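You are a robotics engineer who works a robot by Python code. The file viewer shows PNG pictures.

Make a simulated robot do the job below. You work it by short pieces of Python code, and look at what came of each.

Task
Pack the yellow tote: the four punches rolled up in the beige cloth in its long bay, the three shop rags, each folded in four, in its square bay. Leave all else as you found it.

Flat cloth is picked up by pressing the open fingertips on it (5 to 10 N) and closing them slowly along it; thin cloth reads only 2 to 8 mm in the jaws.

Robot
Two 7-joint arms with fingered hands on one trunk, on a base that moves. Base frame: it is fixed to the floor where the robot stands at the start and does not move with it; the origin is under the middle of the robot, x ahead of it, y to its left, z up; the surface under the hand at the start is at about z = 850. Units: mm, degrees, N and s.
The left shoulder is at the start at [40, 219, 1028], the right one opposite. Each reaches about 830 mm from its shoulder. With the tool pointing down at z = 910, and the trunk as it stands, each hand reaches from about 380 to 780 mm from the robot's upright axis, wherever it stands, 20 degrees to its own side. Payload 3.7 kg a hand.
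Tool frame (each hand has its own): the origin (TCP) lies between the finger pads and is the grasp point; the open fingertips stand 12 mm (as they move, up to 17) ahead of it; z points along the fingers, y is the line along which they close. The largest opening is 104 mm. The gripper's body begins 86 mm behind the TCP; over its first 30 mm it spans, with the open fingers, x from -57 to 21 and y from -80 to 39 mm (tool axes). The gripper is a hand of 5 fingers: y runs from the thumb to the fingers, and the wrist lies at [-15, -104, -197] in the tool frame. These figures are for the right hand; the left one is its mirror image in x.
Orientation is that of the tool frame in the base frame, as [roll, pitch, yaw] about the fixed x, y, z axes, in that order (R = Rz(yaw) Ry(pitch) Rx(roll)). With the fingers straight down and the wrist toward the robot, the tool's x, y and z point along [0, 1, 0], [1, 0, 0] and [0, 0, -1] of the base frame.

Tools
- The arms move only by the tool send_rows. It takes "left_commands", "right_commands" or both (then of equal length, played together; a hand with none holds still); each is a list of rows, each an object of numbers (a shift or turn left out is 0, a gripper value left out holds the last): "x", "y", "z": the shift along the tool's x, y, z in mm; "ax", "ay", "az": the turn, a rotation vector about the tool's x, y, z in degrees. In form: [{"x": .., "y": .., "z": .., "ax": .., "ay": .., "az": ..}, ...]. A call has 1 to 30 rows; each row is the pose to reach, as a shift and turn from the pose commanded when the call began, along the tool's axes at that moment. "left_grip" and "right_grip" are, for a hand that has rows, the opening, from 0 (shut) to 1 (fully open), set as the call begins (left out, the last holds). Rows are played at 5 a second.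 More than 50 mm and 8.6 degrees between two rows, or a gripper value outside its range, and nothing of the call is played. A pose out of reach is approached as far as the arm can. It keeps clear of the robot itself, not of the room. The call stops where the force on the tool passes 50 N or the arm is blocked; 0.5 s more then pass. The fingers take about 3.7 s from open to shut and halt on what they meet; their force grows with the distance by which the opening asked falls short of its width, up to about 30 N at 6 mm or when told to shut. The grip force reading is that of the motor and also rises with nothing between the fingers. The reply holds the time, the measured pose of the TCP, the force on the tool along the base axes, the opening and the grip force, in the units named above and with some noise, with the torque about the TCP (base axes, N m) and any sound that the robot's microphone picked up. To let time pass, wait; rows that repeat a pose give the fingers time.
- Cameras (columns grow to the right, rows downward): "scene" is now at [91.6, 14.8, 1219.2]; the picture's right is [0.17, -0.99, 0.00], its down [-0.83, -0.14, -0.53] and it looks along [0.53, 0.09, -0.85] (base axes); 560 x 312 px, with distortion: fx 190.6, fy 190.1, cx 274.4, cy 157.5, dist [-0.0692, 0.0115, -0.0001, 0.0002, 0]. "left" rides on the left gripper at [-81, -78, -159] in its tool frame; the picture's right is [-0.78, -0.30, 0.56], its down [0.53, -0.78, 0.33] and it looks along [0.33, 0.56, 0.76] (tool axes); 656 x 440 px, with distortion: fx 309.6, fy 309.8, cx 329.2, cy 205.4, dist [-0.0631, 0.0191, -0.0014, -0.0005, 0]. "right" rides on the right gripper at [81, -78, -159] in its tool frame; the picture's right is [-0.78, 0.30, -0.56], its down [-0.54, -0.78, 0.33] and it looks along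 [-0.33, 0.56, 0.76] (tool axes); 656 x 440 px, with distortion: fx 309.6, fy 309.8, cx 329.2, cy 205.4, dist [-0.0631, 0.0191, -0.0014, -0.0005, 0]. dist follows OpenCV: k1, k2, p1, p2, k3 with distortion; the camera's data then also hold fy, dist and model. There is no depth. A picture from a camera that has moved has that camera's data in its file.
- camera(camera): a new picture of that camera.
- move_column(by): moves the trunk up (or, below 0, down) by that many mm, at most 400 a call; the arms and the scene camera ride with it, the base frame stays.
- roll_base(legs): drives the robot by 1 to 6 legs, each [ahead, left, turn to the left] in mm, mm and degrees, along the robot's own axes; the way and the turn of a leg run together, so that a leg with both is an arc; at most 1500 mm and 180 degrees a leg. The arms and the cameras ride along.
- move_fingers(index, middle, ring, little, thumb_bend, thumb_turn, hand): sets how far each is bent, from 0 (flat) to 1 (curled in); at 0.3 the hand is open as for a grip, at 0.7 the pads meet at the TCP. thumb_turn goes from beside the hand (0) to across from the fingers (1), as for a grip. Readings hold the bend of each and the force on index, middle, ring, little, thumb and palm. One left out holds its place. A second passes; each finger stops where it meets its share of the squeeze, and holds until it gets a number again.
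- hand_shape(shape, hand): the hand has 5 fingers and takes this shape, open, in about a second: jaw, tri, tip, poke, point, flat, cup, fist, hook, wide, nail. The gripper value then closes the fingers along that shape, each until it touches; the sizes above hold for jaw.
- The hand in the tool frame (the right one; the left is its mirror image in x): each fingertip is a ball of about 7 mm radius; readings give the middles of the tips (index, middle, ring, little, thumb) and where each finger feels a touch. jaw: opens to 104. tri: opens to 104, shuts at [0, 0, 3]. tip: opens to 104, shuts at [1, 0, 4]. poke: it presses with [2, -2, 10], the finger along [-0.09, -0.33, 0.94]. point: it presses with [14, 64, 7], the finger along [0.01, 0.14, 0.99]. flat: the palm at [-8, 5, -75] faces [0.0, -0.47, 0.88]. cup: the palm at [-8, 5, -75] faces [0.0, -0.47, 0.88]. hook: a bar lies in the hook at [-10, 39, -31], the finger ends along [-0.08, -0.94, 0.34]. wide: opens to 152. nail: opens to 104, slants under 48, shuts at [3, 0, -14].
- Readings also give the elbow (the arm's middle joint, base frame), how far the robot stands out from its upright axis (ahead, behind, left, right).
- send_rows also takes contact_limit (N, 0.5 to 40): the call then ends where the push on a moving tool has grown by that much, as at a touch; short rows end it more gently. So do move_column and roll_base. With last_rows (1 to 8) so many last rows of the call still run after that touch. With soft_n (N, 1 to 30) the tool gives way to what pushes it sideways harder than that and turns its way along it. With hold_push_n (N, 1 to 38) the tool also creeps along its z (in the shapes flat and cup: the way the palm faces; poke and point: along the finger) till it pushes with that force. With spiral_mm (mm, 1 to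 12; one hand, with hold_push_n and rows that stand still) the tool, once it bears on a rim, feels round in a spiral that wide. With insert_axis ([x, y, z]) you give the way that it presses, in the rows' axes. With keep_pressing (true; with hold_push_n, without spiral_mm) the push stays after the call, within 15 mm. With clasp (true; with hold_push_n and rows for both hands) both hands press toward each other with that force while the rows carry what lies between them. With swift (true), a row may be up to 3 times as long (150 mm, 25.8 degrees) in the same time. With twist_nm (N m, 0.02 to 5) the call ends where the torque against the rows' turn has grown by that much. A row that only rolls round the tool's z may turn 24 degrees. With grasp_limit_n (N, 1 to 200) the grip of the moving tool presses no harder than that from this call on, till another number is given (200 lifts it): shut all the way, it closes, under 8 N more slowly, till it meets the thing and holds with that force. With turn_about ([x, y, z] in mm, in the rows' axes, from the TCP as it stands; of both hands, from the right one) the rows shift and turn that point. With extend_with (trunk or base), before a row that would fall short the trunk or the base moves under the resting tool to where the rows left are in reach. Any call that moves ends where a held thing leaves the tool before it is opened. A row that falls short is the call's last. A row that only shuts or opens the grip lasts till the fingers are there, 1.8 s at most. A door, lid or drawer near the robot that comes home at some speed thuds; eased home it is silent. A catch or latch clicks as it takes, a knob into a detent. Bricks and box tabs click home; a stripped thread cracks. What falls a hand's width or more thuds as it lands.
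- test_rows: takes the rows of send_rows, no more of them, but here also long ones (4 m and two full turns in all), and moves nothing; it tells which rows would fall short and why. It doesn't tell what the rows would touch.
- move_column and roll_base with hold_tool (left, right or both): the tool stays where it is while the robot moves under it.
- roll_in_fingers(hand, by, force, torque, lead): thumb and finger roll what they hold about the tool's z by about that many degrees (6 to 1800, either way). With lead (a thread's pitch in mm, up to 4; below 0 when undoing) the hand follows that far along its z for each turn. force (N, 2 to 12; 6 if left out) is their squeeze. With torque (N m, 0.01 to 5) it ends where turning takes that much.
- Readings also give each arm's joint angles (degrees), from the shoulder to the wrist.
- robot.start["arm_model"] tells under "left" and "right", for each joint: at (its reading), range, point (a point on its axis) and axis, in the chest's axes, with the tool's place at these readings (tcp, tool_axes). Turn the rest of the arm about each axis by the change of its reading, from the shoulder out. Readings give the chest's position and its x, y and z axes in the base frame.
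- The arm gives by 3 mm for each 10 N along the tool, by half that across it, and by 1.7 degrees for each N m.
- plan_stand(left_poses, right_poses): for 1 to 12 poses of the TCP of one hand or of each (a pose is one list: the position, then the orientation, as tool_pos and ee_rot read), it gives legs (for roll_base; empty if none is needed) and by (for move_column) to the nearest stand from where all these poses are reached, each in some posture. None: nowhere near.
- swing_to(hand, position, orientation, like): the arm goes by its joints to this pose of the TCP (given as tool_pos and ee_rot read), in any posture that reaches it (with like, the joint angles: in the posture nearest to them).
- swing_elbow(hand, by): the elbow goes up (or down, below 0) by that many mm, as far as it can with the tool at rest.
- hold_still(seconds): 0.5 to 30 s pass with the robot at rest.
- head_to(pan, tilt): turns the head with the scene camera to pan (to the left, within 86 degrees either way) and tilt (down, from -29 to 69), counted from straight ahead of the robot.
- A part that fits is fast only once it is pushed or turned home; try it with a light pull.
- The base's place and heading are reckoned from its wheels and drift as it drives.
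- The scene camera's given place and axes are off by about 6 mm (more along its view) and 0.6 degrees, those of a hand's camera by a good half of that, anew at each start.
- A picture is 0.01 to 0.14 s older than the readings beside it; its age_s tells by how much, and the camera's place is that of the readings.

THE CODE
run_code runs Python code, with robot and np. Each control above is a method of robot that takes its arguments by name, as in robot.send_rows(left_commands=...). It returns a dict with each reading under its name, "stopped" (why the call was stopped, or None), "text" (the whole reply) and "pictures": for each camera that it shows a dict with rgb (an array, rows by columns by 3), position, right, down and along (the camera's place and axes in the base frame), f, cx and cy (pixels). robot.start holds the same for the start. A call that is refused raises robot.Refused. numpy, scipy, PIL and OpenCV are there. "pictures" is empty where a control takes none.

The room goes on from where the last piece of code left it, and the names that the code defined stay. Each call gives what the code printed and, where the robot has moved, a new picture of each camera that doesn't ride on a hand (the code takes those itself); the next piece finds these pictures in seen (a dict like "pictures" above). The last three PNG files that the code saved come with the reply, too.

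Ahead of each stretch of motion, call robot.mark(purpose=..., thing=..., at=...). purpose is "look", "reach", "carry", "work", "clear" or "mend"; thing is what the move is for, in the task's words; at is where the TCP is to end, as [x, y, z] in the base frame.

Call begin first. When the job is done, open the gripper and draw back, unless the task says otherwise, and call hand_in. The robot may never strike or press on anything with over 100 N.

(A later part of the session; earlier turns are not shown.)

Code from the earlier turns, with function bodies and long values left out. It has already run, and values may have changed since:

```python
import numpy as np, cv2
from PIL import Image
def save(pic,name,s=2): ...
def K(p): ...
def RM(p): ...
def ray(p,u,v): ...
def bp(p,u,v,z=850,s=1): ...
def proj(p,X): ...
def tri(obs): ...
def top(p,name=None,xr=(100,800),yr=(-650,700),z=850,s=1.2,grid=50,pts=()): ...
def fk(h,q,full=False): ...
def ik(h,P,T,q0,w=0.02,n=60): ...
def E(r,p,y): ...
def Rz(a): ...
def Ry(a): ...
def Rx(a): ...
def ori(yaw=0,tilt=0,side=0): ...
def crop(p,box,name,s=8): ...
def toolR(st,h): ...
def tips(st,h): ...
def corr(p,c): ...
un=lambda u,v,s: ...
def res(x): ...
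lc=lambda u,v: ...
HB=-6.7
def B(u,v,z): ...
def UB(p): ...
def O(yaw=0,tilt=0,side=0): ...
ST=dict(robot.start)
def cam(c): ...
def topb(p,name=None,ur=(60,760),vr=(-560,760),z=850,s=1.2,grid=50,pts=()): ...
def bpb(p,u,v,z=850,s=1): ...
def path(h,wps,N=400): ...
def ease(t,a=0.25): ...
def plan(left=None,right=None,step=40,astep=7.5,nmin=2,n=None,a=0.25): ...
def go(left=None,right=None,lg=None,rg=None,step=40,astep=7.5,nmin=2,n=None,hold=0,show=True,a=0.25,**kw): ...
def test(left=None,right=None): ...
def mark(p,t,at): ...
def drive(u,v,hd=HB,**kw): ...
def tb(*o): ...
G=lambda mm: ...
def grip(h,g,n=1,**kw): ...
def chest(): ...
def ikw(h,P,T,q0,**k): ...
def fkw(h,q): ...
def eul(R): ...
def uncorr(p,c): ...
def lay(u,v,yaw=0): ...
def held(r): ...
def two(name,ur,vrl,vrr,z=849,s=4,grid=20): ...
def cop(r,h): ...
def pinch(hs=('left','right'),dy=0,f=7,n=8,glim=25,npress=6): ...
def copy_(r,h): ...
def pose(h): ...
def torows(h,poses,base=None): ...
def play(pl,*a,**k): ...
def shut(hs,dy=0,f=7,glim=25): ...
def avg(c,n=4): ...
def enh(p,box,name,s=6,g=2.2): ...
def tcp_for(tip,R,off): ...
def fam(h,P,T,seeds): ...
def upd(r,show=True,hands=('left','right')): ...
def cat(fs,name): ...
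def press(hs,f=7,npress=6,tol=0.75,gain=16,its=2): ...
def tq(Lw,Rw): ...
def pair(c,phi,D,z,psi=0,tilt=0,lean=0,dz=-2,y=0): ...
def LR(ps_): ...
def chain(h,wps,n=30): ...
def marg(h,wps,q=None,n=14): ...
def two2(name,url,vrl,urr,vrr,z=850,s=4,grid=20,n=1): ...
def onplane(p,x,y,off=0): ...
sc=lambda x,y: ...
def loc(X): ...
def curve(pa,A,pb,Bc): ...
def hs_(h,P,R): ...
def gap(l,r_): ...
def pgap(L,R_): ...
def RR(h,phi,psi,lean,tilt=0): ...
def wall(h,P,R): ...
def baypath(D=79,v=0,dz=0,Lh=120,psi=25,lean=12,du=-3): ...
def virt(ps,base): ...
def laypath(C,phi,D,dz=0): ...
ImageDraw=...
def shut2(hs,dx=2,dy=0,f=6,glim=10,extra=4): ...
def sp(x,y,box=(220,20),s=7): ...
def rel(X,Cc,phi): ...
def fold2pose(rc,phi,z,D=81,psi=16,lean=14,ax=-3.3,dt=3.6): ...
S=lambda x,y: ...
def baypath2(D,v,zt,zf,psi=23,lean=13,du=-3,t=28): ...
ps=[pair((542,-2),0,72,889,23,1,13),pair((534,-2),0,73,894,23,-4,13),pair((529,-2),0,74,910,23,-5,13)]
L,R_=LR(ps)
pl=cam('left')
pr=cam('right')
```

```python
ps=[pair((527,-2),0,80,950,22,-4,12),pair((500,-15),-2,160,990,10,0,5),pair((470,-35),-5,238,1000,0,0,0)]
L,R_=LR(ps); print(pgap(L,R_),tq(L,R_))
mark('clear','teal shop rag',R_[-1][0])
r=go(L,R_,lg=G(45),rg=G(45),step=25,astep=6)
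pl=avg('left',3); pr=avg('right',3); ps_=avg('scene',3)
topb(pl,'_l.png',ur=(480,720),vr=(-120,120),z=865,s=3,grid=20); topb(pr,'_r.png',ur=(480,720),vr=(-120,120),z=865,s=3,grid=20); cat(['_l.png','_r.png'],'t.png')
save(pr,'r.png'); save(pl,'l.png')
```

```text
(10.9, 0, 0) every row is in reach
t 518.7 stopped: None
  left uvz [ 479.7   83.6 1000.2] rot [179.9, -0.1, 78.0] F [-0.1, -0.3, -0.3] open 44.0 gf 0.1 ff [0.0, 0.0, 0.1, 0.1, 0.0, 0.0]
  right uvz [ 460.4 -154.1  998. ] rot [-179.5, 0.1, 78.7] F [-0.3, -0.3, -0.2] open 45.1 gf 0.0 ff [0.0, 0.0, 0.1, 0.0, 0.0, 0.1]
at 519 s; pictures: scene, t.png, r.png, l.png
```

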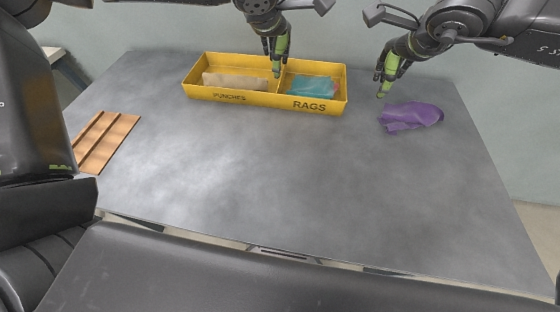

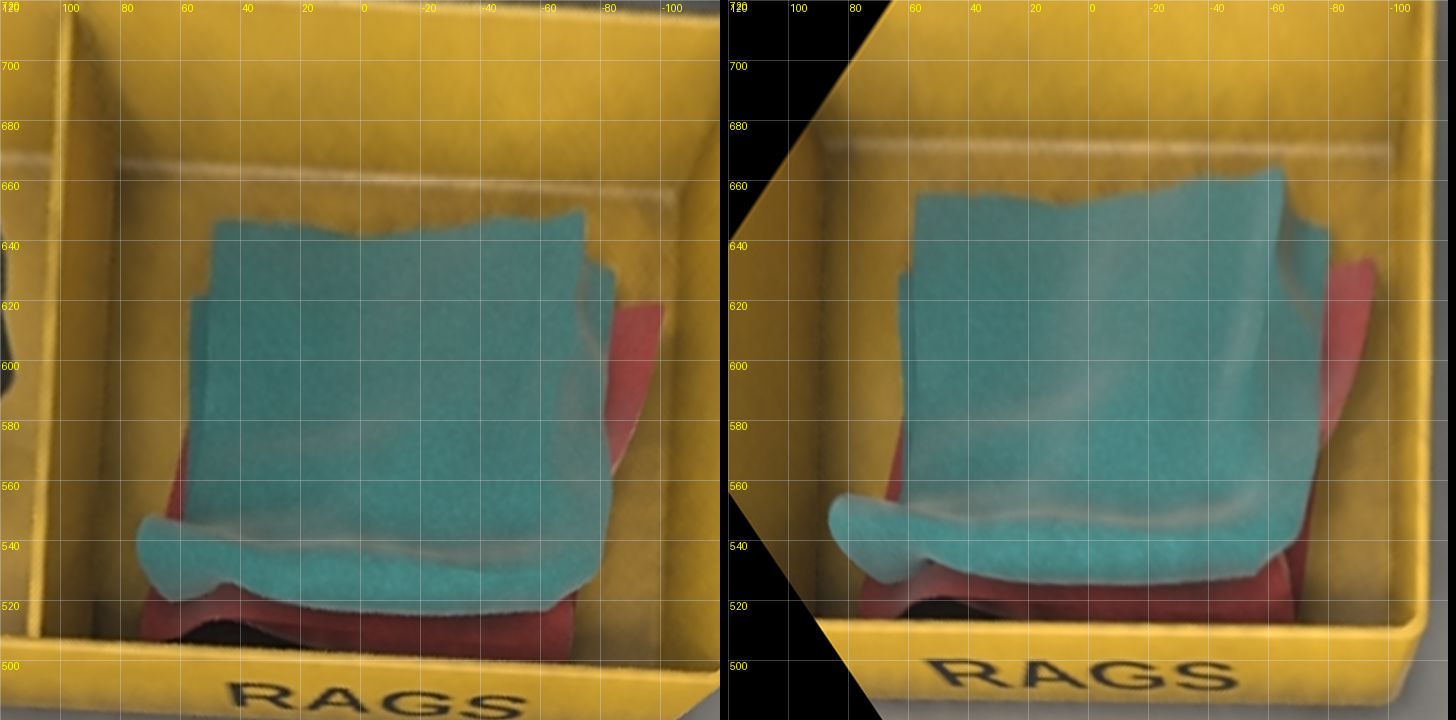

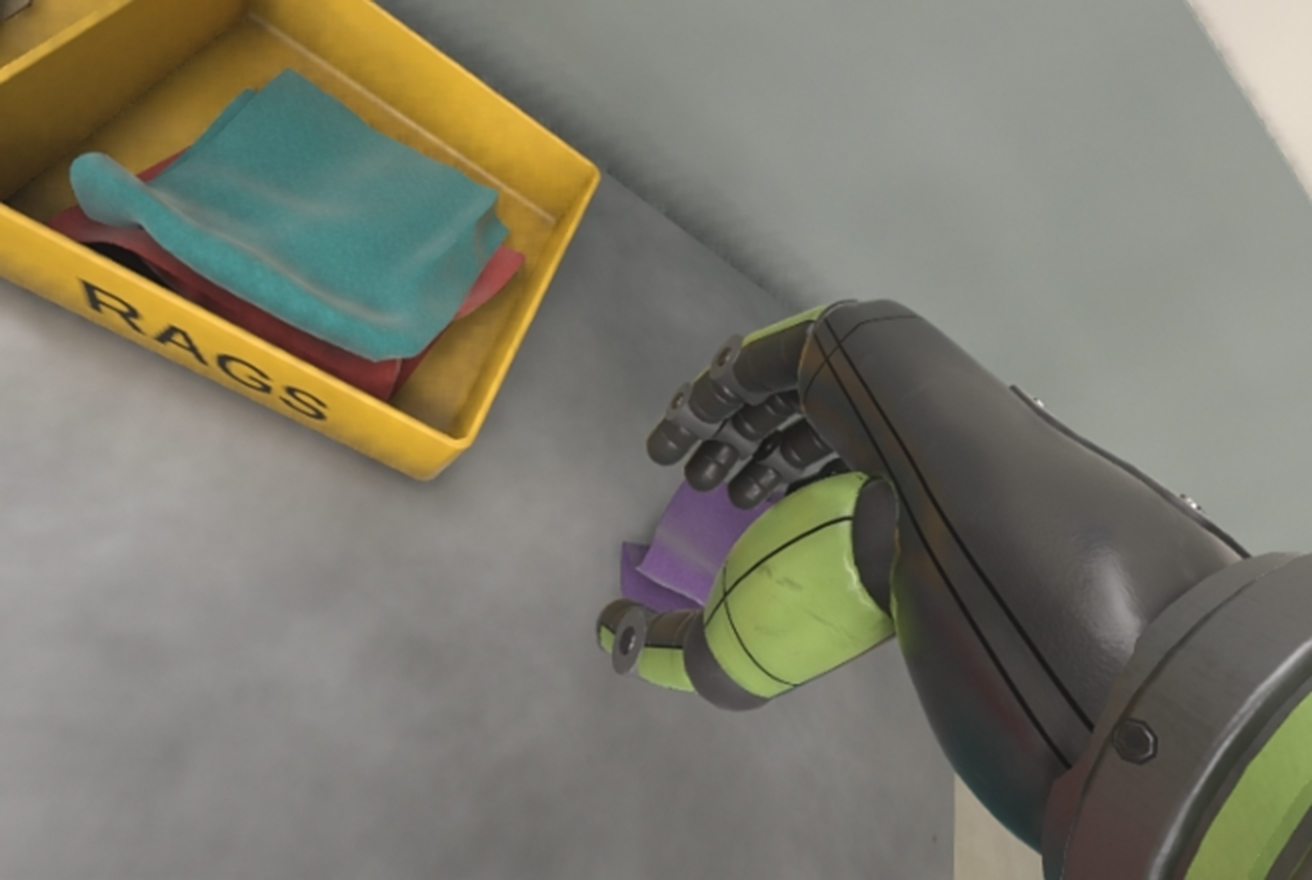

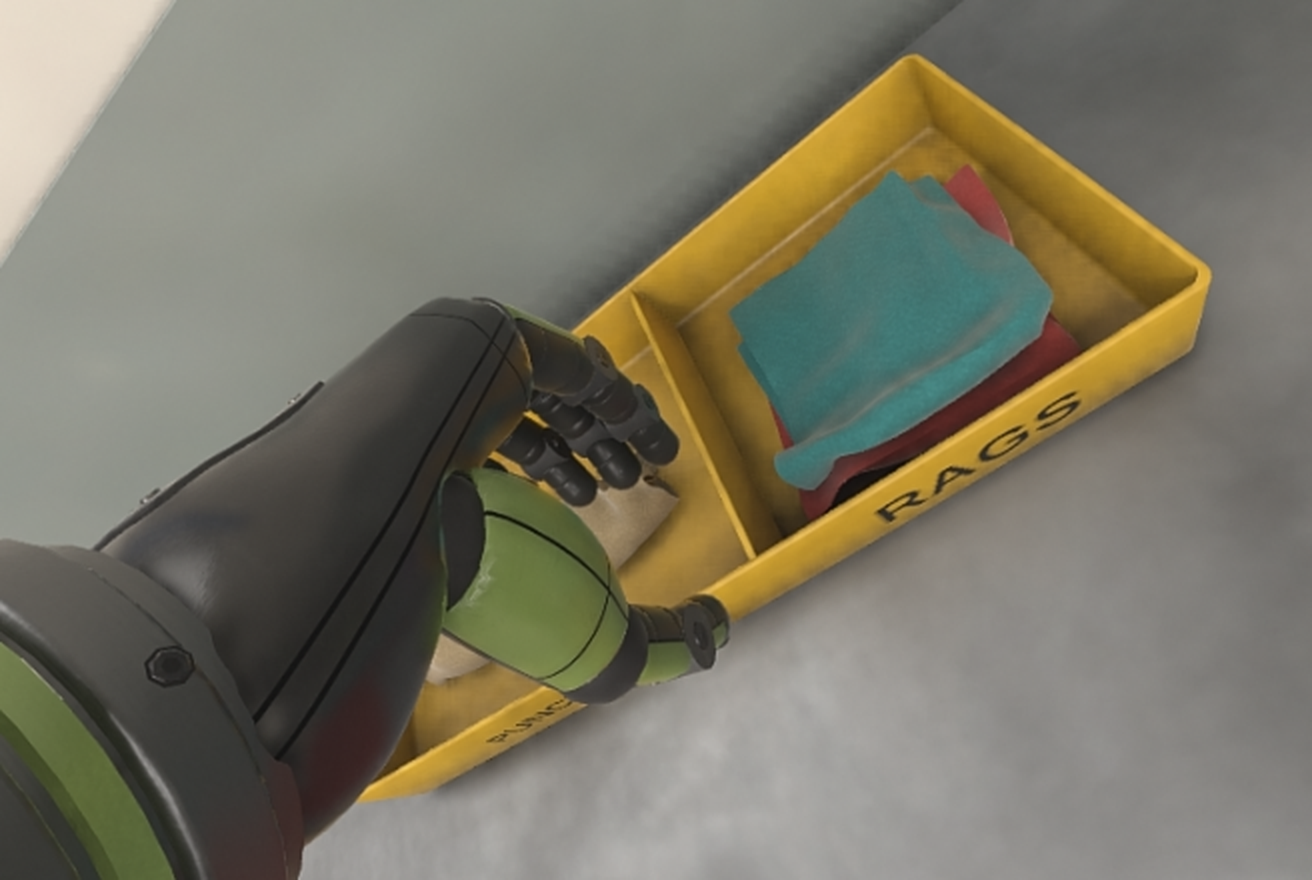

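```python
import glob
fs=sorted(glob.glob('pics/*')); print(len(fs),fs[-6:])
ps_=avg('scene',8); enh(ps_,(365,90,455,145),'s.png',12,1.6)
print(ST['stands out'], ST['robot x, y, heading'], ST['trunk travel left (down, up)'])
print(robot.start['text'][:1500])
```

```text
1564 ['pics/996_scene.json', 'pics/996_scene.png', 'pics/998_left.json', 'pics/998_left.png', 'pics/999_right.json', 'pics/999_right.png']
[600.0, 380.0, 430.0, 490.0] [-42.5, 15.8, -6.7] [-335.0, 137.0]
t: 0.0
left_tool_pos: [283.0, 428.3, 994.8]
left_ee_rot: [-180.0, -0.1, 89.6]
left_contact_force: [0.0, 0.0, 0.0]
left_moment: [0.0, 0.0, 0.0]
left_opening: 103.6
left_grip_force: 0.0
left_shape: jaw
left_bend: [0.3, 0.3, 0.3, 0.3, 0.3, 0.97]
left_finger forces: [0.0, 0.0, 0.0, 0.0, 0.0, 0.1]
left_fingertips: [[-6.8, 58.2, 2.4], [11.7, 58.6, 4.5], [28.8, 60.4, -0.1], [43.6, 56.6, -19.4], [0.4, -59.9, 2.3]]
left_joint angles: [-49.7, 74.7, 98.1, 126.8, 96.1, -99.5, 21.5]
left_elbow: [-10.7, 529.9, 988.0]
right_tool_pos: [424.3, 43.5, 1043.6]
right_ee_rot: [-179.7, 0.3, 89.7]
right_contact_force: [0.0, 0.0, 0.0]
right_moment: [0.0, 0.0, 0.0]
right_opening: 103.6
right_grip_force: 0.0
right_shape: jaw
right_bend: [0.3, 0.3, 0.3, 0.3, 0.3, 0.97]
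right_finger forces: [0.0, 0.1, 0.0, 0.1, 0.0, 0.0]
right_fingertips: [[6.3, 57.9, 3.0], [-10.7, 59.2, 3.7], [-27.6, 58.4, -0.1], [-43.3, 56.5, -19.7], [0.0, -59.3, 2.4]]
right_joint angles: [118.2, 10.8, -79.5, 98.0, -97.2, 100.1, -94.1]
right_elbow: [316.0, -259.0, 1180.0]
trunk travel left (down, up): [-265.0, 207.0]
robot x, y, heading: [-2.3, -0.1, 0.0]
stands out: [500.0, 410.0, 600.0, 310.0]
chest position: [0.3, 2.3, 1026.9]
chest axes: [[1.0, 0.0, -0.0002], [0.0, 1.0, -0.0021], [0.0002, 0.0021, 1.0]]
head pan, tilt: [9.8, 57.8]
at 519 s; pictures: s.png
```

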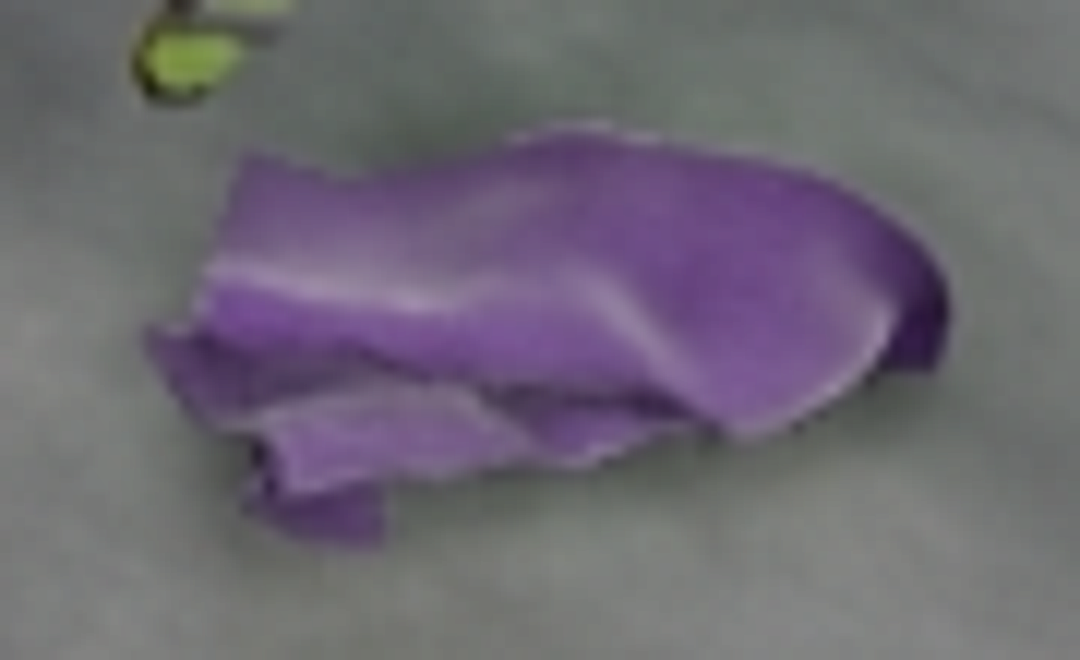

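```python
import json,re
fs=sorted(glob.glob('pics/*.png'),key=lambda f:int(re.findall(r'(\d+)_',f)[0]))
print(open(fs[-1].replace('.png','.json')).read()[:600])
def purple(a):
    a=a.astype(int); return (a[...,2]>a[...,1]+22)&(a[...,0]>a[...,1]+10)&(a[...,2]>a[...,0]+5)
rows=[]
for f_ in fs:
    if 'scene' in f_: continue
    a=np.asarray(Image.open(f_).convert('RGB')); m=purple(a); m=cv2.morphologyEx(m.astype(np.uint8),cv2.MORPH_OPEN,np.ones((3,3),np.uint8))
    if m.sum()>2500:
        ys,xs=np.nonzero(m); j=json.load(open(f_.replace('.png','.json')))
        rows.append((int(m.sum()),f_,(xs.min(),ys.min(),xs.max(),ys.max()),UB(j['position']).tolist() if 'position' in j else None))
for r_ in rows: print(r_)
```

```text
{"position": [51.2, 15.5, 1289.0], "right": [0.0506, -0.9987, -0.0008], "down": [-0.8459, -0.0425, -0.5317], "along": [0.531, 0.0276, -0.8469], "f": 190.6, "cx": 274.4, "cy": 157.5, "fy": 190.1, "dist": [-0.0692, 0.0115, -0.0001, 0.0002, 0], "model": "radial", "age_s": 0.047}
(2519, 'pics/664_right.png', (np.int64(465), np.int64(144), np.int64(553), np.int64(218)), [177.4, -1.9, 1043.0])
(3015, 'pics/673_right.png', (np.int64(486), np.int64(139), np.int64(576), np.int64(215)), [180.2, -2.4, 1019.6])
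(3028, 'pics/674_right.png', (np.int64(486), np.int64(139), np.int64(576), np.int64(215)), [180.2, -2.4, 1019.6])
(2680, 'pics/682_right.png', (np.int64(465), np.int64(143), np.int64(553), np.int64(217)), [179.2, -0.9, 1043.9])
(2788, 'pics/683_right.png', (np.int64(465), np.int64(142), np.int64(554), np.int64(217)), [179.2, -0.9, 1043.9])
(2649, 'pics/691_right.png', (np.int64(465), np.int64(143), np.int64(553), np.int64(217)), [179.2, -0.9, 1043.9])
(2748, 'pics/692_right.png', (np.int64(465), np.int64(142), np.int64(554), np.int64(217)), [179.2, -0.9, 1043.9])
(2713, 'pics/693_right.png', (np.int64(465), np.int64(144), np.int64(553), np.int64(217)), [179.2, -0.9, 1043.9])
(2894, 'pics/701_right.png', (np.int64(485), np.int64(143), np.int64(571), np.int64(217)), [174.4, 12.4, 1023.6])
(2692, 'pics/707_right.png', (np.int64(489), np.int64(145), np.int64(574), np.int64(216)), [174.5, 12.1, 1018.5])
(2866, 'pics/708_right.png', (np.int64(488), np.int64(143), np.int64(574), np.int64(216)), [174.5, 12.1, 1018.5])
(2877, 'pics/717_right.png', (np.int64(489), np.int64(143), np.int64(575), np.int64(216)), [174.1, 13.9, 1018.8])
(2831, 'pics/718_right.png', (np.int64(489), np.int64(143), np.int64(575), np.int64(216)), [174.1, 13.9, 1018.8])
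(5151, 'pics/734_right.png', (np.int64(384), np.int64(354), np.int64(501), np.int64(439)), [312.3, 13.1, 1149.9])
(5020, 'pics/735_right.png', (np.int64(384), np.int64(354), np.int64(500), np.int64(439)), [312.3, 13.1, 1149.9])
(2595, 'pics/783_left.png', (np.int64(174), np.int64(0), np.int64(246), np.int64(79)), [255.7, 117.9, 1061.9])
(2688, 'pics/784_left.png', (np.int64(173), np.int64(0), np.int64(246), np.int64(81)), [255.7, 117.9, 1061.9])
(2512, 'pics/795_left.png', (np.int64(152), np.int64(0), np.int64(223), np.int64(79)), [257.2, 114.9, 1035.2])
(2665, 'pics/796_left.png', (np.int64(152), np.int64(0), np.int64(225), np.int64(80)), [257.2, 114.9, 1035.2])
(2672, 'pics/800_left.png', (np.int64(152), np.int64(0), np.int64(225), np.int64(80)), [257.2, 114.9, 1035.2])
(2535, 'pics/803_left.png', (np.int64(152), np.int64(0), np.int64(223), np.int64(80)), [257.2, 114.9, 1035.2])
(2576, 'pics/804_left.png', (np.int64(152), np.int64(0), np.int64(224), np.int64(80)), [257.2, 114.9, 1035.2])
(2578, 'pics/805_left.png', (np.int64(152), np.int64(0), np.int64(223), np.int64(80)), [257.2, 114.9, 1035.2])
(2565, 'pics/825_right.png', (np.int64(331), np.int64(8), np.int64(419), np.int64(80)), [225.3, 107.7, 1084.7])
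(5238, 'pics/832_right.png', (np.int64(387), np.int64(355), np.int64(508), np.int64(439)), [262.0, -25.5, 1204.0])
(6807, 'pics/841_left.png', (np.int64(562), np.int64(50), np.int64(655), np.int64(183)), [415.2, 34.6, 1204.5])
(2651, 'pics/861_left.png', (np.int64(552), np.int64(0), np.int64(655), np.int64(67)), [456.0, 30.3, 1079.9])
(3730, 'pics/884_left.png', (np.int64(475), np.int64(0), np.int64(592), np.int64(69)), [240.5, -87.9, 1147.7])
(3727, 'pics/885_left.png', (np.int64(475), np.int64(0), np.int64(592), np.int64(69)), [240.5, -87.9, 1147.7])
(4889, 'pics/886_right.png', (np.int64(282), np.int64(107), np.int64(398), np.int64(182)), [232.7, -163.5, 1146.6])
(4841, 'pics/887_right.png', (np.int64(282), np.int64(107), np.int64(398), np.int64(182)), [232.7, -163.5, 1146.6])
(3483, 'pics/889_left.png', (np.int64(313), np.int64(0), np.int64(413), np.int64(88)), [173.7, -247.6, 1058.0])
(3224, 'pics/890_left.png', (np.int64(314), np.int64(0), np.int64(413), np.int64(87)), [173.7, -247.6, 1058.0])
(4891, 'pics/891_right.png', (np.int64(210), np.int64(0), np.int64(378), np.int64(62)), [171.5, -314.0, 1057.0])
(4937, 'pics/892_right.png', (np.int64(210), np.int64(0), np.int64(378), np.int64(63)), [171.5, -314.0, 1057.0])
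(3558, 'pics/934_left.png', (np.int64(307), np.int64(0), np.int64(406), np.int64(95)), [170.1, -256.2, 1070.8])
(6142, 'pics/935_right.png', (np.int64(206), np.int64(0), np.int64(372), np.int64(72)), [166.0, -310.8, 1074.7])
(7249, 'pics/944_right.png', (np.int64(298), np.int64(348), np.int64(453), np.int64(439)), [278.8, -139.3, 1114.2])
(3492, 'pics/952_right.png', (np.int64(367), np.int64(315), np.int64(471), np.int64(389)), [196.0, -182.8, 1063.1])
(2839, 'pics/969_left.png', (np.int64(360), np.int64(0), np.int64(444), np.int64(72)), [163.8, -55.9, 1142.5])
(2941, 'pics/970_left.png', (np.int64(360), np.int64(0), np.int64(445), np.int64(73)), [163.8, -55.9, 1142.5])
(3925, 'pics/971_right.png', (np.int64(341), np.int64(84), np.int64(452), np.int64(147)), [145.7, -121.0, 1143.9])
(3851, 'pics/972_right.png', (np.int64(341), np.int64(84), np.int64(452), np.int64(146)), [145.7, -121.0, 1143.9])
(4013, 'pics/973_right.png', (np.int64(341), np.int64(84), np.int64(453), np.int64(147)), [145.7, -121.0, 1143.9])
(3729, 'pics/982_left.png', (np.int64(137), np.int64(82), np.int64(204), np.int64(187)), [255.6, -18.7, 1052.6])
(3808, 'pics/983_left.png', (np.int64(137), np.int64(82), np.int64(203), np.int64(191)), [255.6, -18.7, 1052.6])
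(3201, 'pics/984_right.png', (np.int64(276), np.int64(0), np.int64(386), np.int64(70)), [210.3, -36.6, 1053.2])
(3341, 'pics/985_right.png', (np.int64(269), np.int64(0), np.int64(386), np.int64(70)), [210.3, -36.6, 1053.2])
(3639, 'pics/990_left.png', (np.int64(122), np.int64(70), np.int64(210), np.int64(176)), [255.5, -23.9, 1030.4])
(3964, 'pics/994_left.png', (np.int64(119), np.int64(71), np.int64(209), np.int64(179)), [254.9, -25.3, 1031.2])
(3071, 'pics/998_left.png', (np.int64(154), np.int64(99), np.int64(219), np.int64(188)), [256.8, -24.4, 1085.5])
(4005, 'pics/999_right.png', (np.int64(288), np.int64(12), np.int64(378), np.int64(96)), [213.5, -38.4, 1087.1])
(5437, 'pics/1009_right.png', (np.int64(314), np.int64(316), np.int64(446), np.int64(396)), [256.4, -166.3, 1207.7])
(7207, 'pics/1016_left.png', (np.int64(559), np.int64(55), np.int64(655), np.int64(188)), [414.1, 33.6, 1207.9])
(3371, 'pics/1046_left.png', (np.int64(560), np.int64(0), np.int64(655), np.int64(86)), [457.7, 24.6, 1089.3])
at 519 s; pictures: none, as the robot has not moved
```

```python
def load(n):
    f_=glob.glob('pics/%d_*.png'%n)[0]; j=json.load(open(f_.replace('.png','.json'))); j['rgb']=np.asarray(Image.open(f_).convert('RGB')); return j
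def sheet(items,name,s=4,cols=3):
    ims=[]
    for n,box in items:
        p=load(n) if isinstance(n,int) else n; im=Image.fromarray(p['rgb']).crop(box); im=im.resize((im.width*s,im.height*s),Image.LANCZOS)
        a=np.asarray(im).astype(float); b=cv2.GaussianBlur(a,(0,0),s*3); a=np.clip((b+(a-b)*2.0)*1.25,0,255); im=Image.fromarray(a.astype(np.uint8)); ImageDraw.Draw(im).text((3,3),str(n) if isinstance(n,int) else '',fill='yellow'); ims.append(im)
    w=max(i.width for i in ims); h=max(i.height for i in ims); I=Image.new('RGB',(w*cols,h*int(np.ceil(len(ims)/cols))))
    for k,i in enumerate(ims): I.paste(i,(w*(k%cols),h*(k//cols)))
    I.save(name)
sheet([(944,(290,330,460,440)),(1009,(300,300,460,410)),(1016,(540,45,656,200)),(887,(270,90,420,200)),(935,(200,0,385,100)),(983,(115,70,235,200))],'a.png',s=4,cols=2)
sheet([(934,(295,0,420,110)),(999,(270,0,400,110)),(994,(105,60,225,200)),(1046,(540,0,656,100))],'b.png',s=5,cols=2)
```

```text
at 519 s; pictures: a.png, b.png
```

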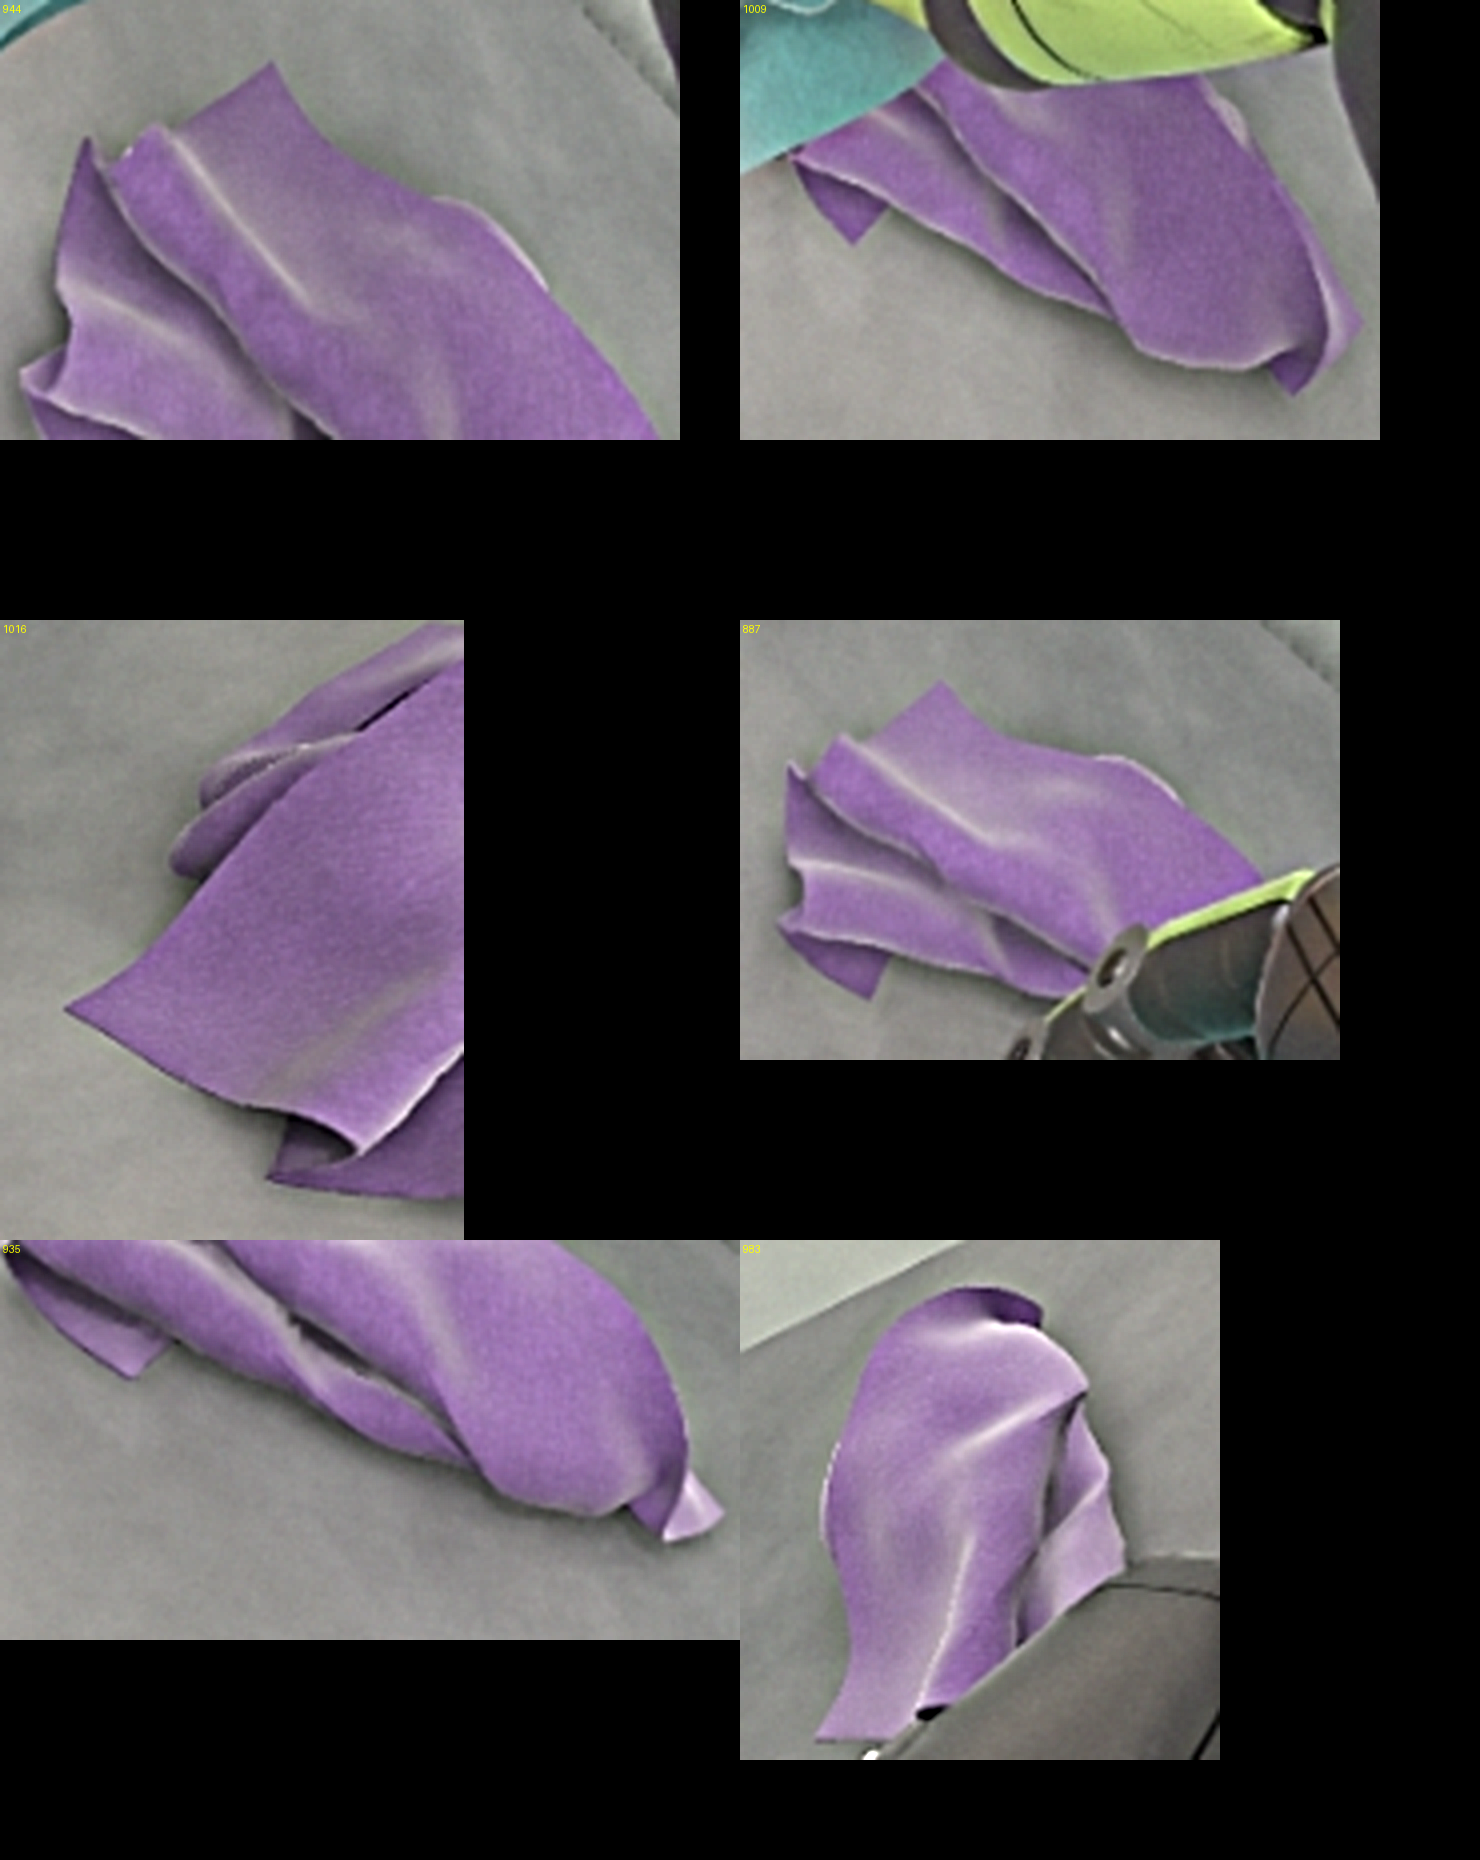

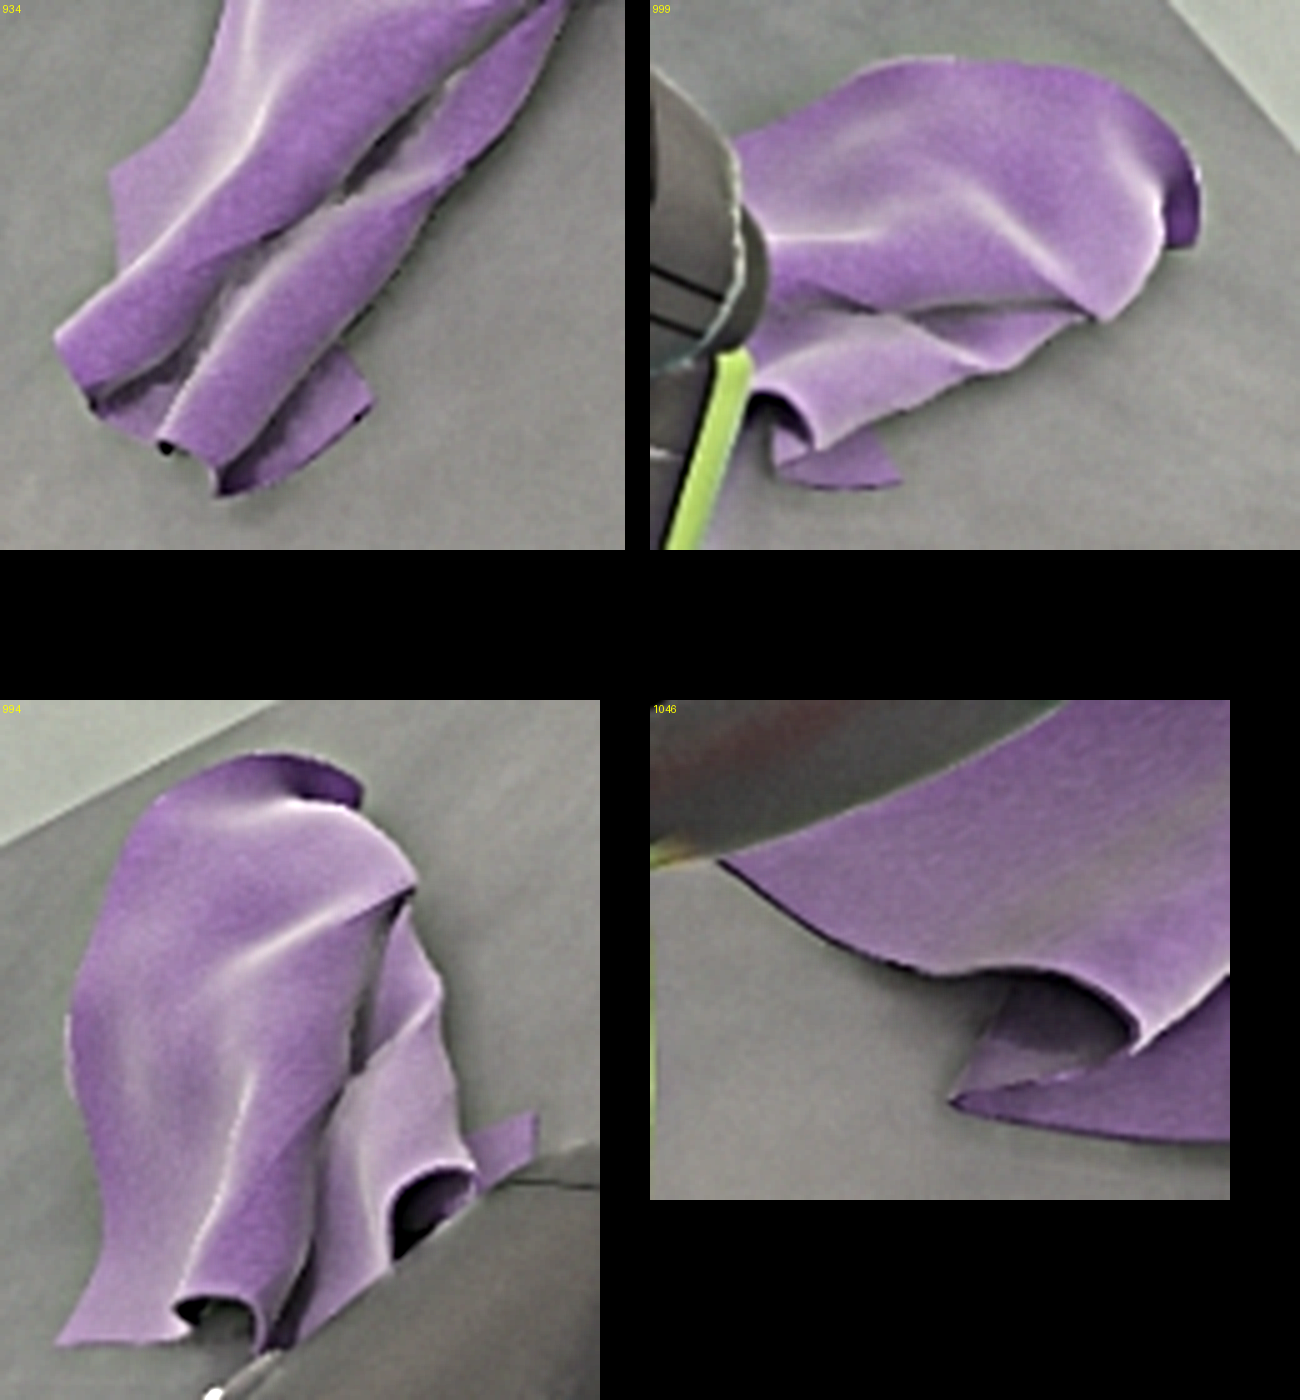

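```python
sc_=[f_ for f_ in fs if 'scene' in f_ and 1000<int(re.findall(r'(\d+)_',f_)[0])<1015]; print(sc_)
q=load(int(re.findall(r'(\d+)_',sc_[-1])[0])); print(UB(q['position']))
topb(q,'a.png',ur=(-150,700),vr=(-700,300),z=10,s=1,grid=50)
p944,p887,p1016,p1009,p935=load(944),load(887),load(1016),load(1009),load(935)
topb(p887,'_l.png',ur=(420,640),vr=(-400,-190),z=851,s=3.3,grid=20); topb(p944,'_r.png',ur=(420,640),vr=(-400,-190),z=851,s=3.3,grid=20); cat(['_l.png','_r.png'],'b.png')
```

```text
['pics/1001_scene.png', 'pics/1002_scene.png', 'pics/1003_scene.png', 'pics/1004_scene.png', 'pics/1010_scene.png', 'pics/1011_scene.png', 'pics/1012_scene.png', 'pics/1013_scene.png', 'pics/1014_scene.png']
[-107.5 -119.1 1288.8]
at 519 s; pictures: a.png, b.png
```

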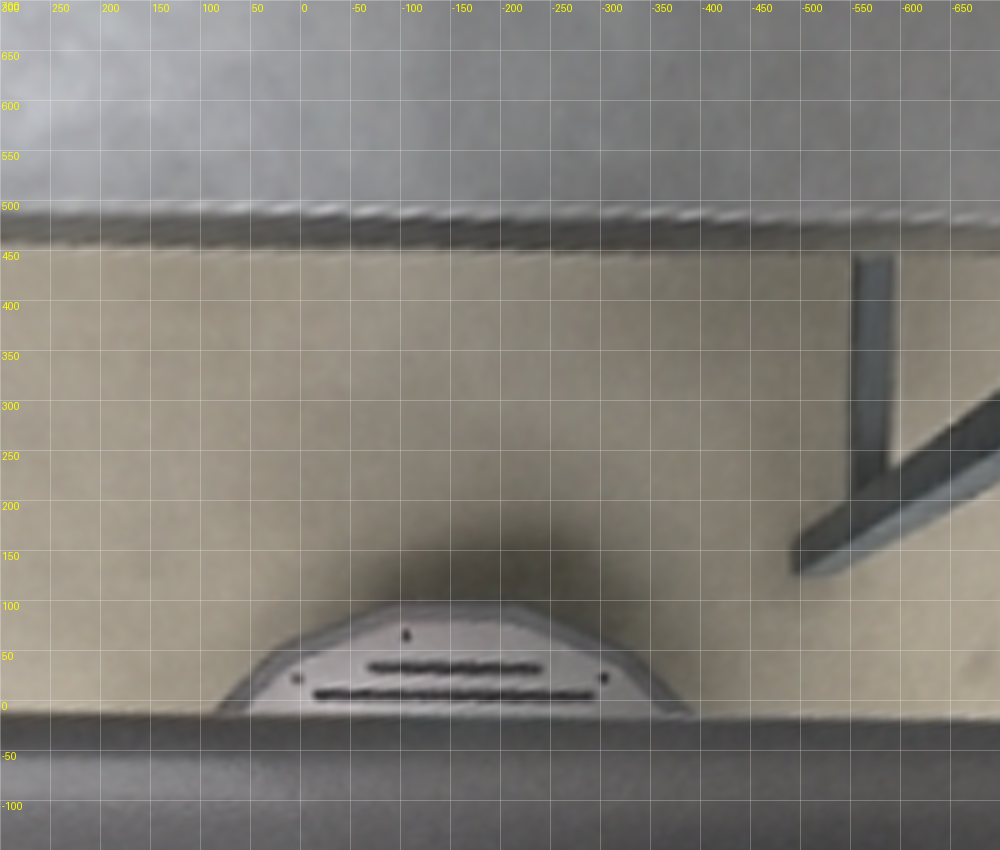

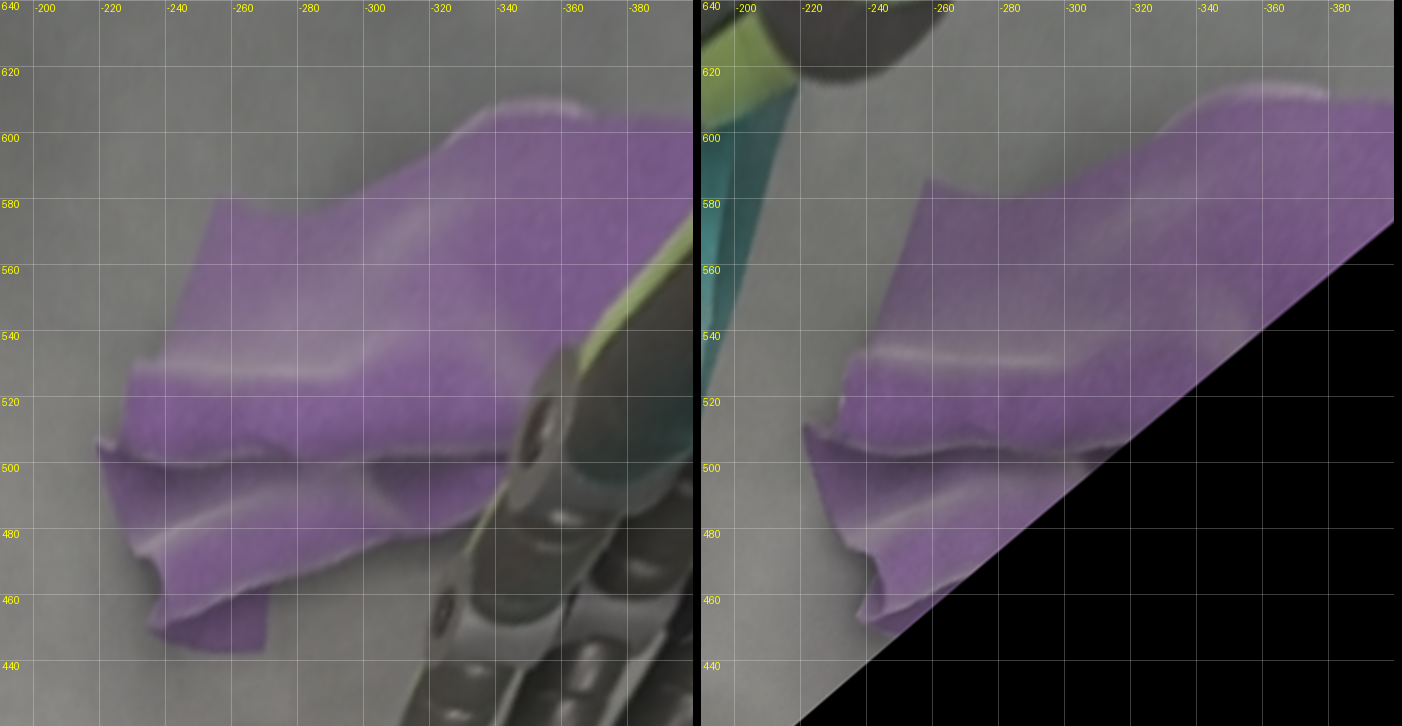

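```python
def virt2(wps,base):
    "poses wanted at stand base=(u,v,heading rel bench) -> same poses relative to the present stand"
    x,y,a=ST['robot x, y, heading']; o=B(base[0],base[1],0); Q=Rz(a-(HB+base[2]))
    return [(np.array([x,y,0])+Q@(p-o),Q@R) for p,R in wps]
def thumbpose(h,t,yaw,tilt,op=36,lean=0):
    "pose that puts the middle of the thumb tip at bench point t"
    R=RR(h,yaw,0,lean,tilt); return (B(*t)-R@np.array([0,-(op/2+8),3.0]),R)
Lw=[thumbpose('left',(545,-250,930),-70,18),thumbpose('left',(563,-256,857),-85,22),thumbpose('left',(568,-220,857),-85,22),thumbpose('left',(568,-220,857),-88,0)]
Rw=[thumbpose('right',(400,-290,930),-10,20),thumbpose('right',(450,-256,857),-10,25),thumbpose('right',(335,-220,857),-70,20),thumbpose('right',(335,-220,857),-80,0)]
for l,r_ in zip(Lw,Rw): print(gap(l,r_),wall('left',*l))
for base in ((-90,-190,-20),(-100,-150,-28)):
    ph=base[2]+26; S=np.array(base[:2])+(Rz(base[2])@[484,22,0])[:2]; print(base,S,ph)
    lay_=[pair((440,-240),-75,236,980,0,10),pair((430,-290),-35,236,1100,0,20),pair(S,ph,236,1140,0,30,y=120),pair(S,ph,236,1100,0,30,y=50),pair(S,ph,236,960,0,10,y=-85),pair(S,ph,236,930,0,-15,y=0),pair(S,ph,236,870,0,-20,y=65)]
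    L,R_=LR(lay_)
    print(tq(virt2(Lw,base),virt2(Rw,base)))
    print(tq(virt2(Lw[1:]+L,base),virt2(Rw[1:]+R_,base)))
```

```text
(78.9, 6, 10) (112.7, 2, 9)
(48.0, 5, 10) (45.8, 2, 4)
(55.0, 0, 0) (33.9, 2, 4)
(28.7, 0, 0) (70.3, 2, 9)
(-90, -190, -20) [ 372.33567161 -334.86451171] 6
right hand would fall short: row 21, 22, 23 (row 21: joint 2, 6 at its end (1 is at the shoulder); short by 9.0 mm and 6.0 degrees; another posture of the arm reaches the last pose; with extend_with the robot looks for a place from which the rows are in reach)
right hand would fall short: row 26, 27, 28 (row 26: joint 2, 6 at its end (1 is at the shoulder); short by 5.0 mm and 2.0 degrees; another posture of the arm reaches the last pose; with extend_with the robot looks for a place from which the rows are in reach)
(-100, -150, -28) [ 337.67500933 -357.79938935] -2
right hand would fall short: row 23, 24, 25 (row 23: joint 2, 6 at its end (1 is at the shoulder); short by 12.0 mm and 8.0 degrees; another posture of the arm reaches the last pose; with extend_with the robot looks for a place from which the rows are in reach)
right hand would fall short: row 29, 30 (row 29: joint 2, 6 at its end (1 is at the shoulder); short by 7.0 mm and 4.0 degrees; no clear posture reaches the last pose from here; it does with the base 71.0 mm ahead and 71.0 to the left; it does with the tool turned by [11.0, 10.0, 0.0] degrees about the base axes; with extend_with the robot looks for a place from which the rows are in reach)
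at 519 s; pictures: scene
```

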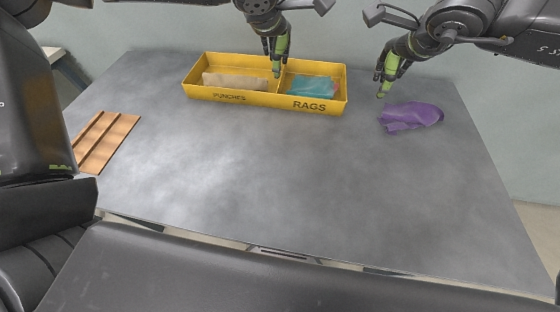

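```python
Lw=[thumbpose('left',(545,-250,930),-70,18),thumbpose('left',(563,-256,857),-85,20),thumbpose('left',(568,-230,857),-85,18),thumbpose('left',(568,-230,857),-88,0)]
for base,yr in (((-90,-190,-20),-55),((-90,-220,-15),-55),((-90,-220,-15),-70),((-100,-230,-20),-70)):
    Rw=[thumbpose('right',(400,-290,930),-10,20),thumbpose('right',(450,-256,857),-10,25),thumbpose('right',(335,-240,857),yr+10,12),thumbpose('right',(335,-240,857),yr,0)]
    ph=base[2]+24; S=np.array(base[:2])+(Rz(base[2])@[480,70,0])[:2]; print(base,yr,S,ph)
    print('  ',tq(virt2(Lw,base),virt2(Rw,base))[:200])
    lay_=[pair((440,-260),-65,236,980,0,5),pair((430,-290),-30,236,1100,0,20),pair(S,ph,236,1140,0,30,y=120),pair(S,ph,236,1100,0,30,y=50),pair(S,ph,236,960,0,10,y=-85),pair(S,ph,236,930,0,-15,y=0),pair(S,ph,236,870,0,-20,y=65)]
    L,R_=LR(lay_)
    print('  ',tq(virt2(L[1:],base),virt2(R_[1:],base))[:200])
```

```text
(-90, -190, -20) -55 [ 384.99386801 -288.39118534] 4
   every row is in reach
   left hand would fall short: row 25, 26, 27, 28 (row 25: joint 4 at its end (1 is at the shoulder); short by 18.0 mm and 2.0 degrees; another posture of the arm reaches the last pose; with extend_with 
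(-90, -220, -15) -55 [ 391.76172978 -276.61833381] 9
   every row is in reach
   left hand would fall short: row 25, 26, 27, 28 (row 25: joint 4 at its end (1 is at the shoulder); short by 18.0 mm and 2.0 degrees; another posture of the arm reaches the last pose; with extend_with 
(-90, -220, -15) -70 [ 391.76172978 -276.61833381] 9
   every row is in reach
   left hand would fall short: row 25, 26, 27, 28 (row 25: joint 4 at its end (1 is at the shoulder); short by 18.0 mm and 2.0 degrees; another posture of the arm reaches the last pose; with extend_with 
(-100, -230, -20) -70 [ 374.99386801 -328.39118534] 4
   every row is in reach
   left hand would fall short: row 27, 28, 29, 30 (row 27: joint 4 at its end (1 is at the shoulder); short by 10.0 mm and 1.0 degrees; the last pose is in reach with the trunk moved by -50.0 mm; with ex
at 519 s; pictures: scene
```

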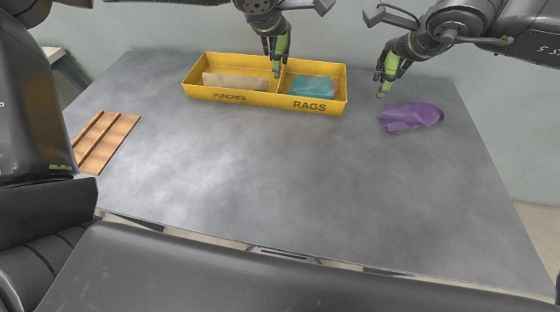

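```python
mark('reach','purple shop rag',thumbpose('right',(450,-256,857),-10,25)[0])
drive(-90,-220,HB-15)
pl=avg('left',3); pr=avg('right',3); ps_=avg('scene',4)
save(pl,'l.png'); 
topb(pl,'_l.png',ur=(420,640),vr=(-400,-190),z=851,s=3.3,grid=20); topb(ps_,'_r.png',ur=(420,640),vr=(-400,-190),z=851,s=3.3,grid=20); cat(['_l.png','_r.png'],'b.png')
```

```text
t 521.0 stopped: None
  left uvz [ 433.7 -288.3 1000.4] rot [179.9, -0.1, 62.6] F [-0.4, -0.2, -0.3] open 44.0 gf 0.2 ff [0.0, 0.0, 0.0, 0.0, 0.1, 0.0]
  right uvz [ 352.2 -512.4  997.7] rot [-179.5, 0.0, 63.3] F [-0.5, -0.1, 0.2] open 45.1 gf 0.0 ff [0.0, 0.1, 0.1, 0.0, 0.1, 0.1]
base [ -89.5 -219.     0. ] -22.3
at 521 s; pictures: scene, l.png, b.png
```

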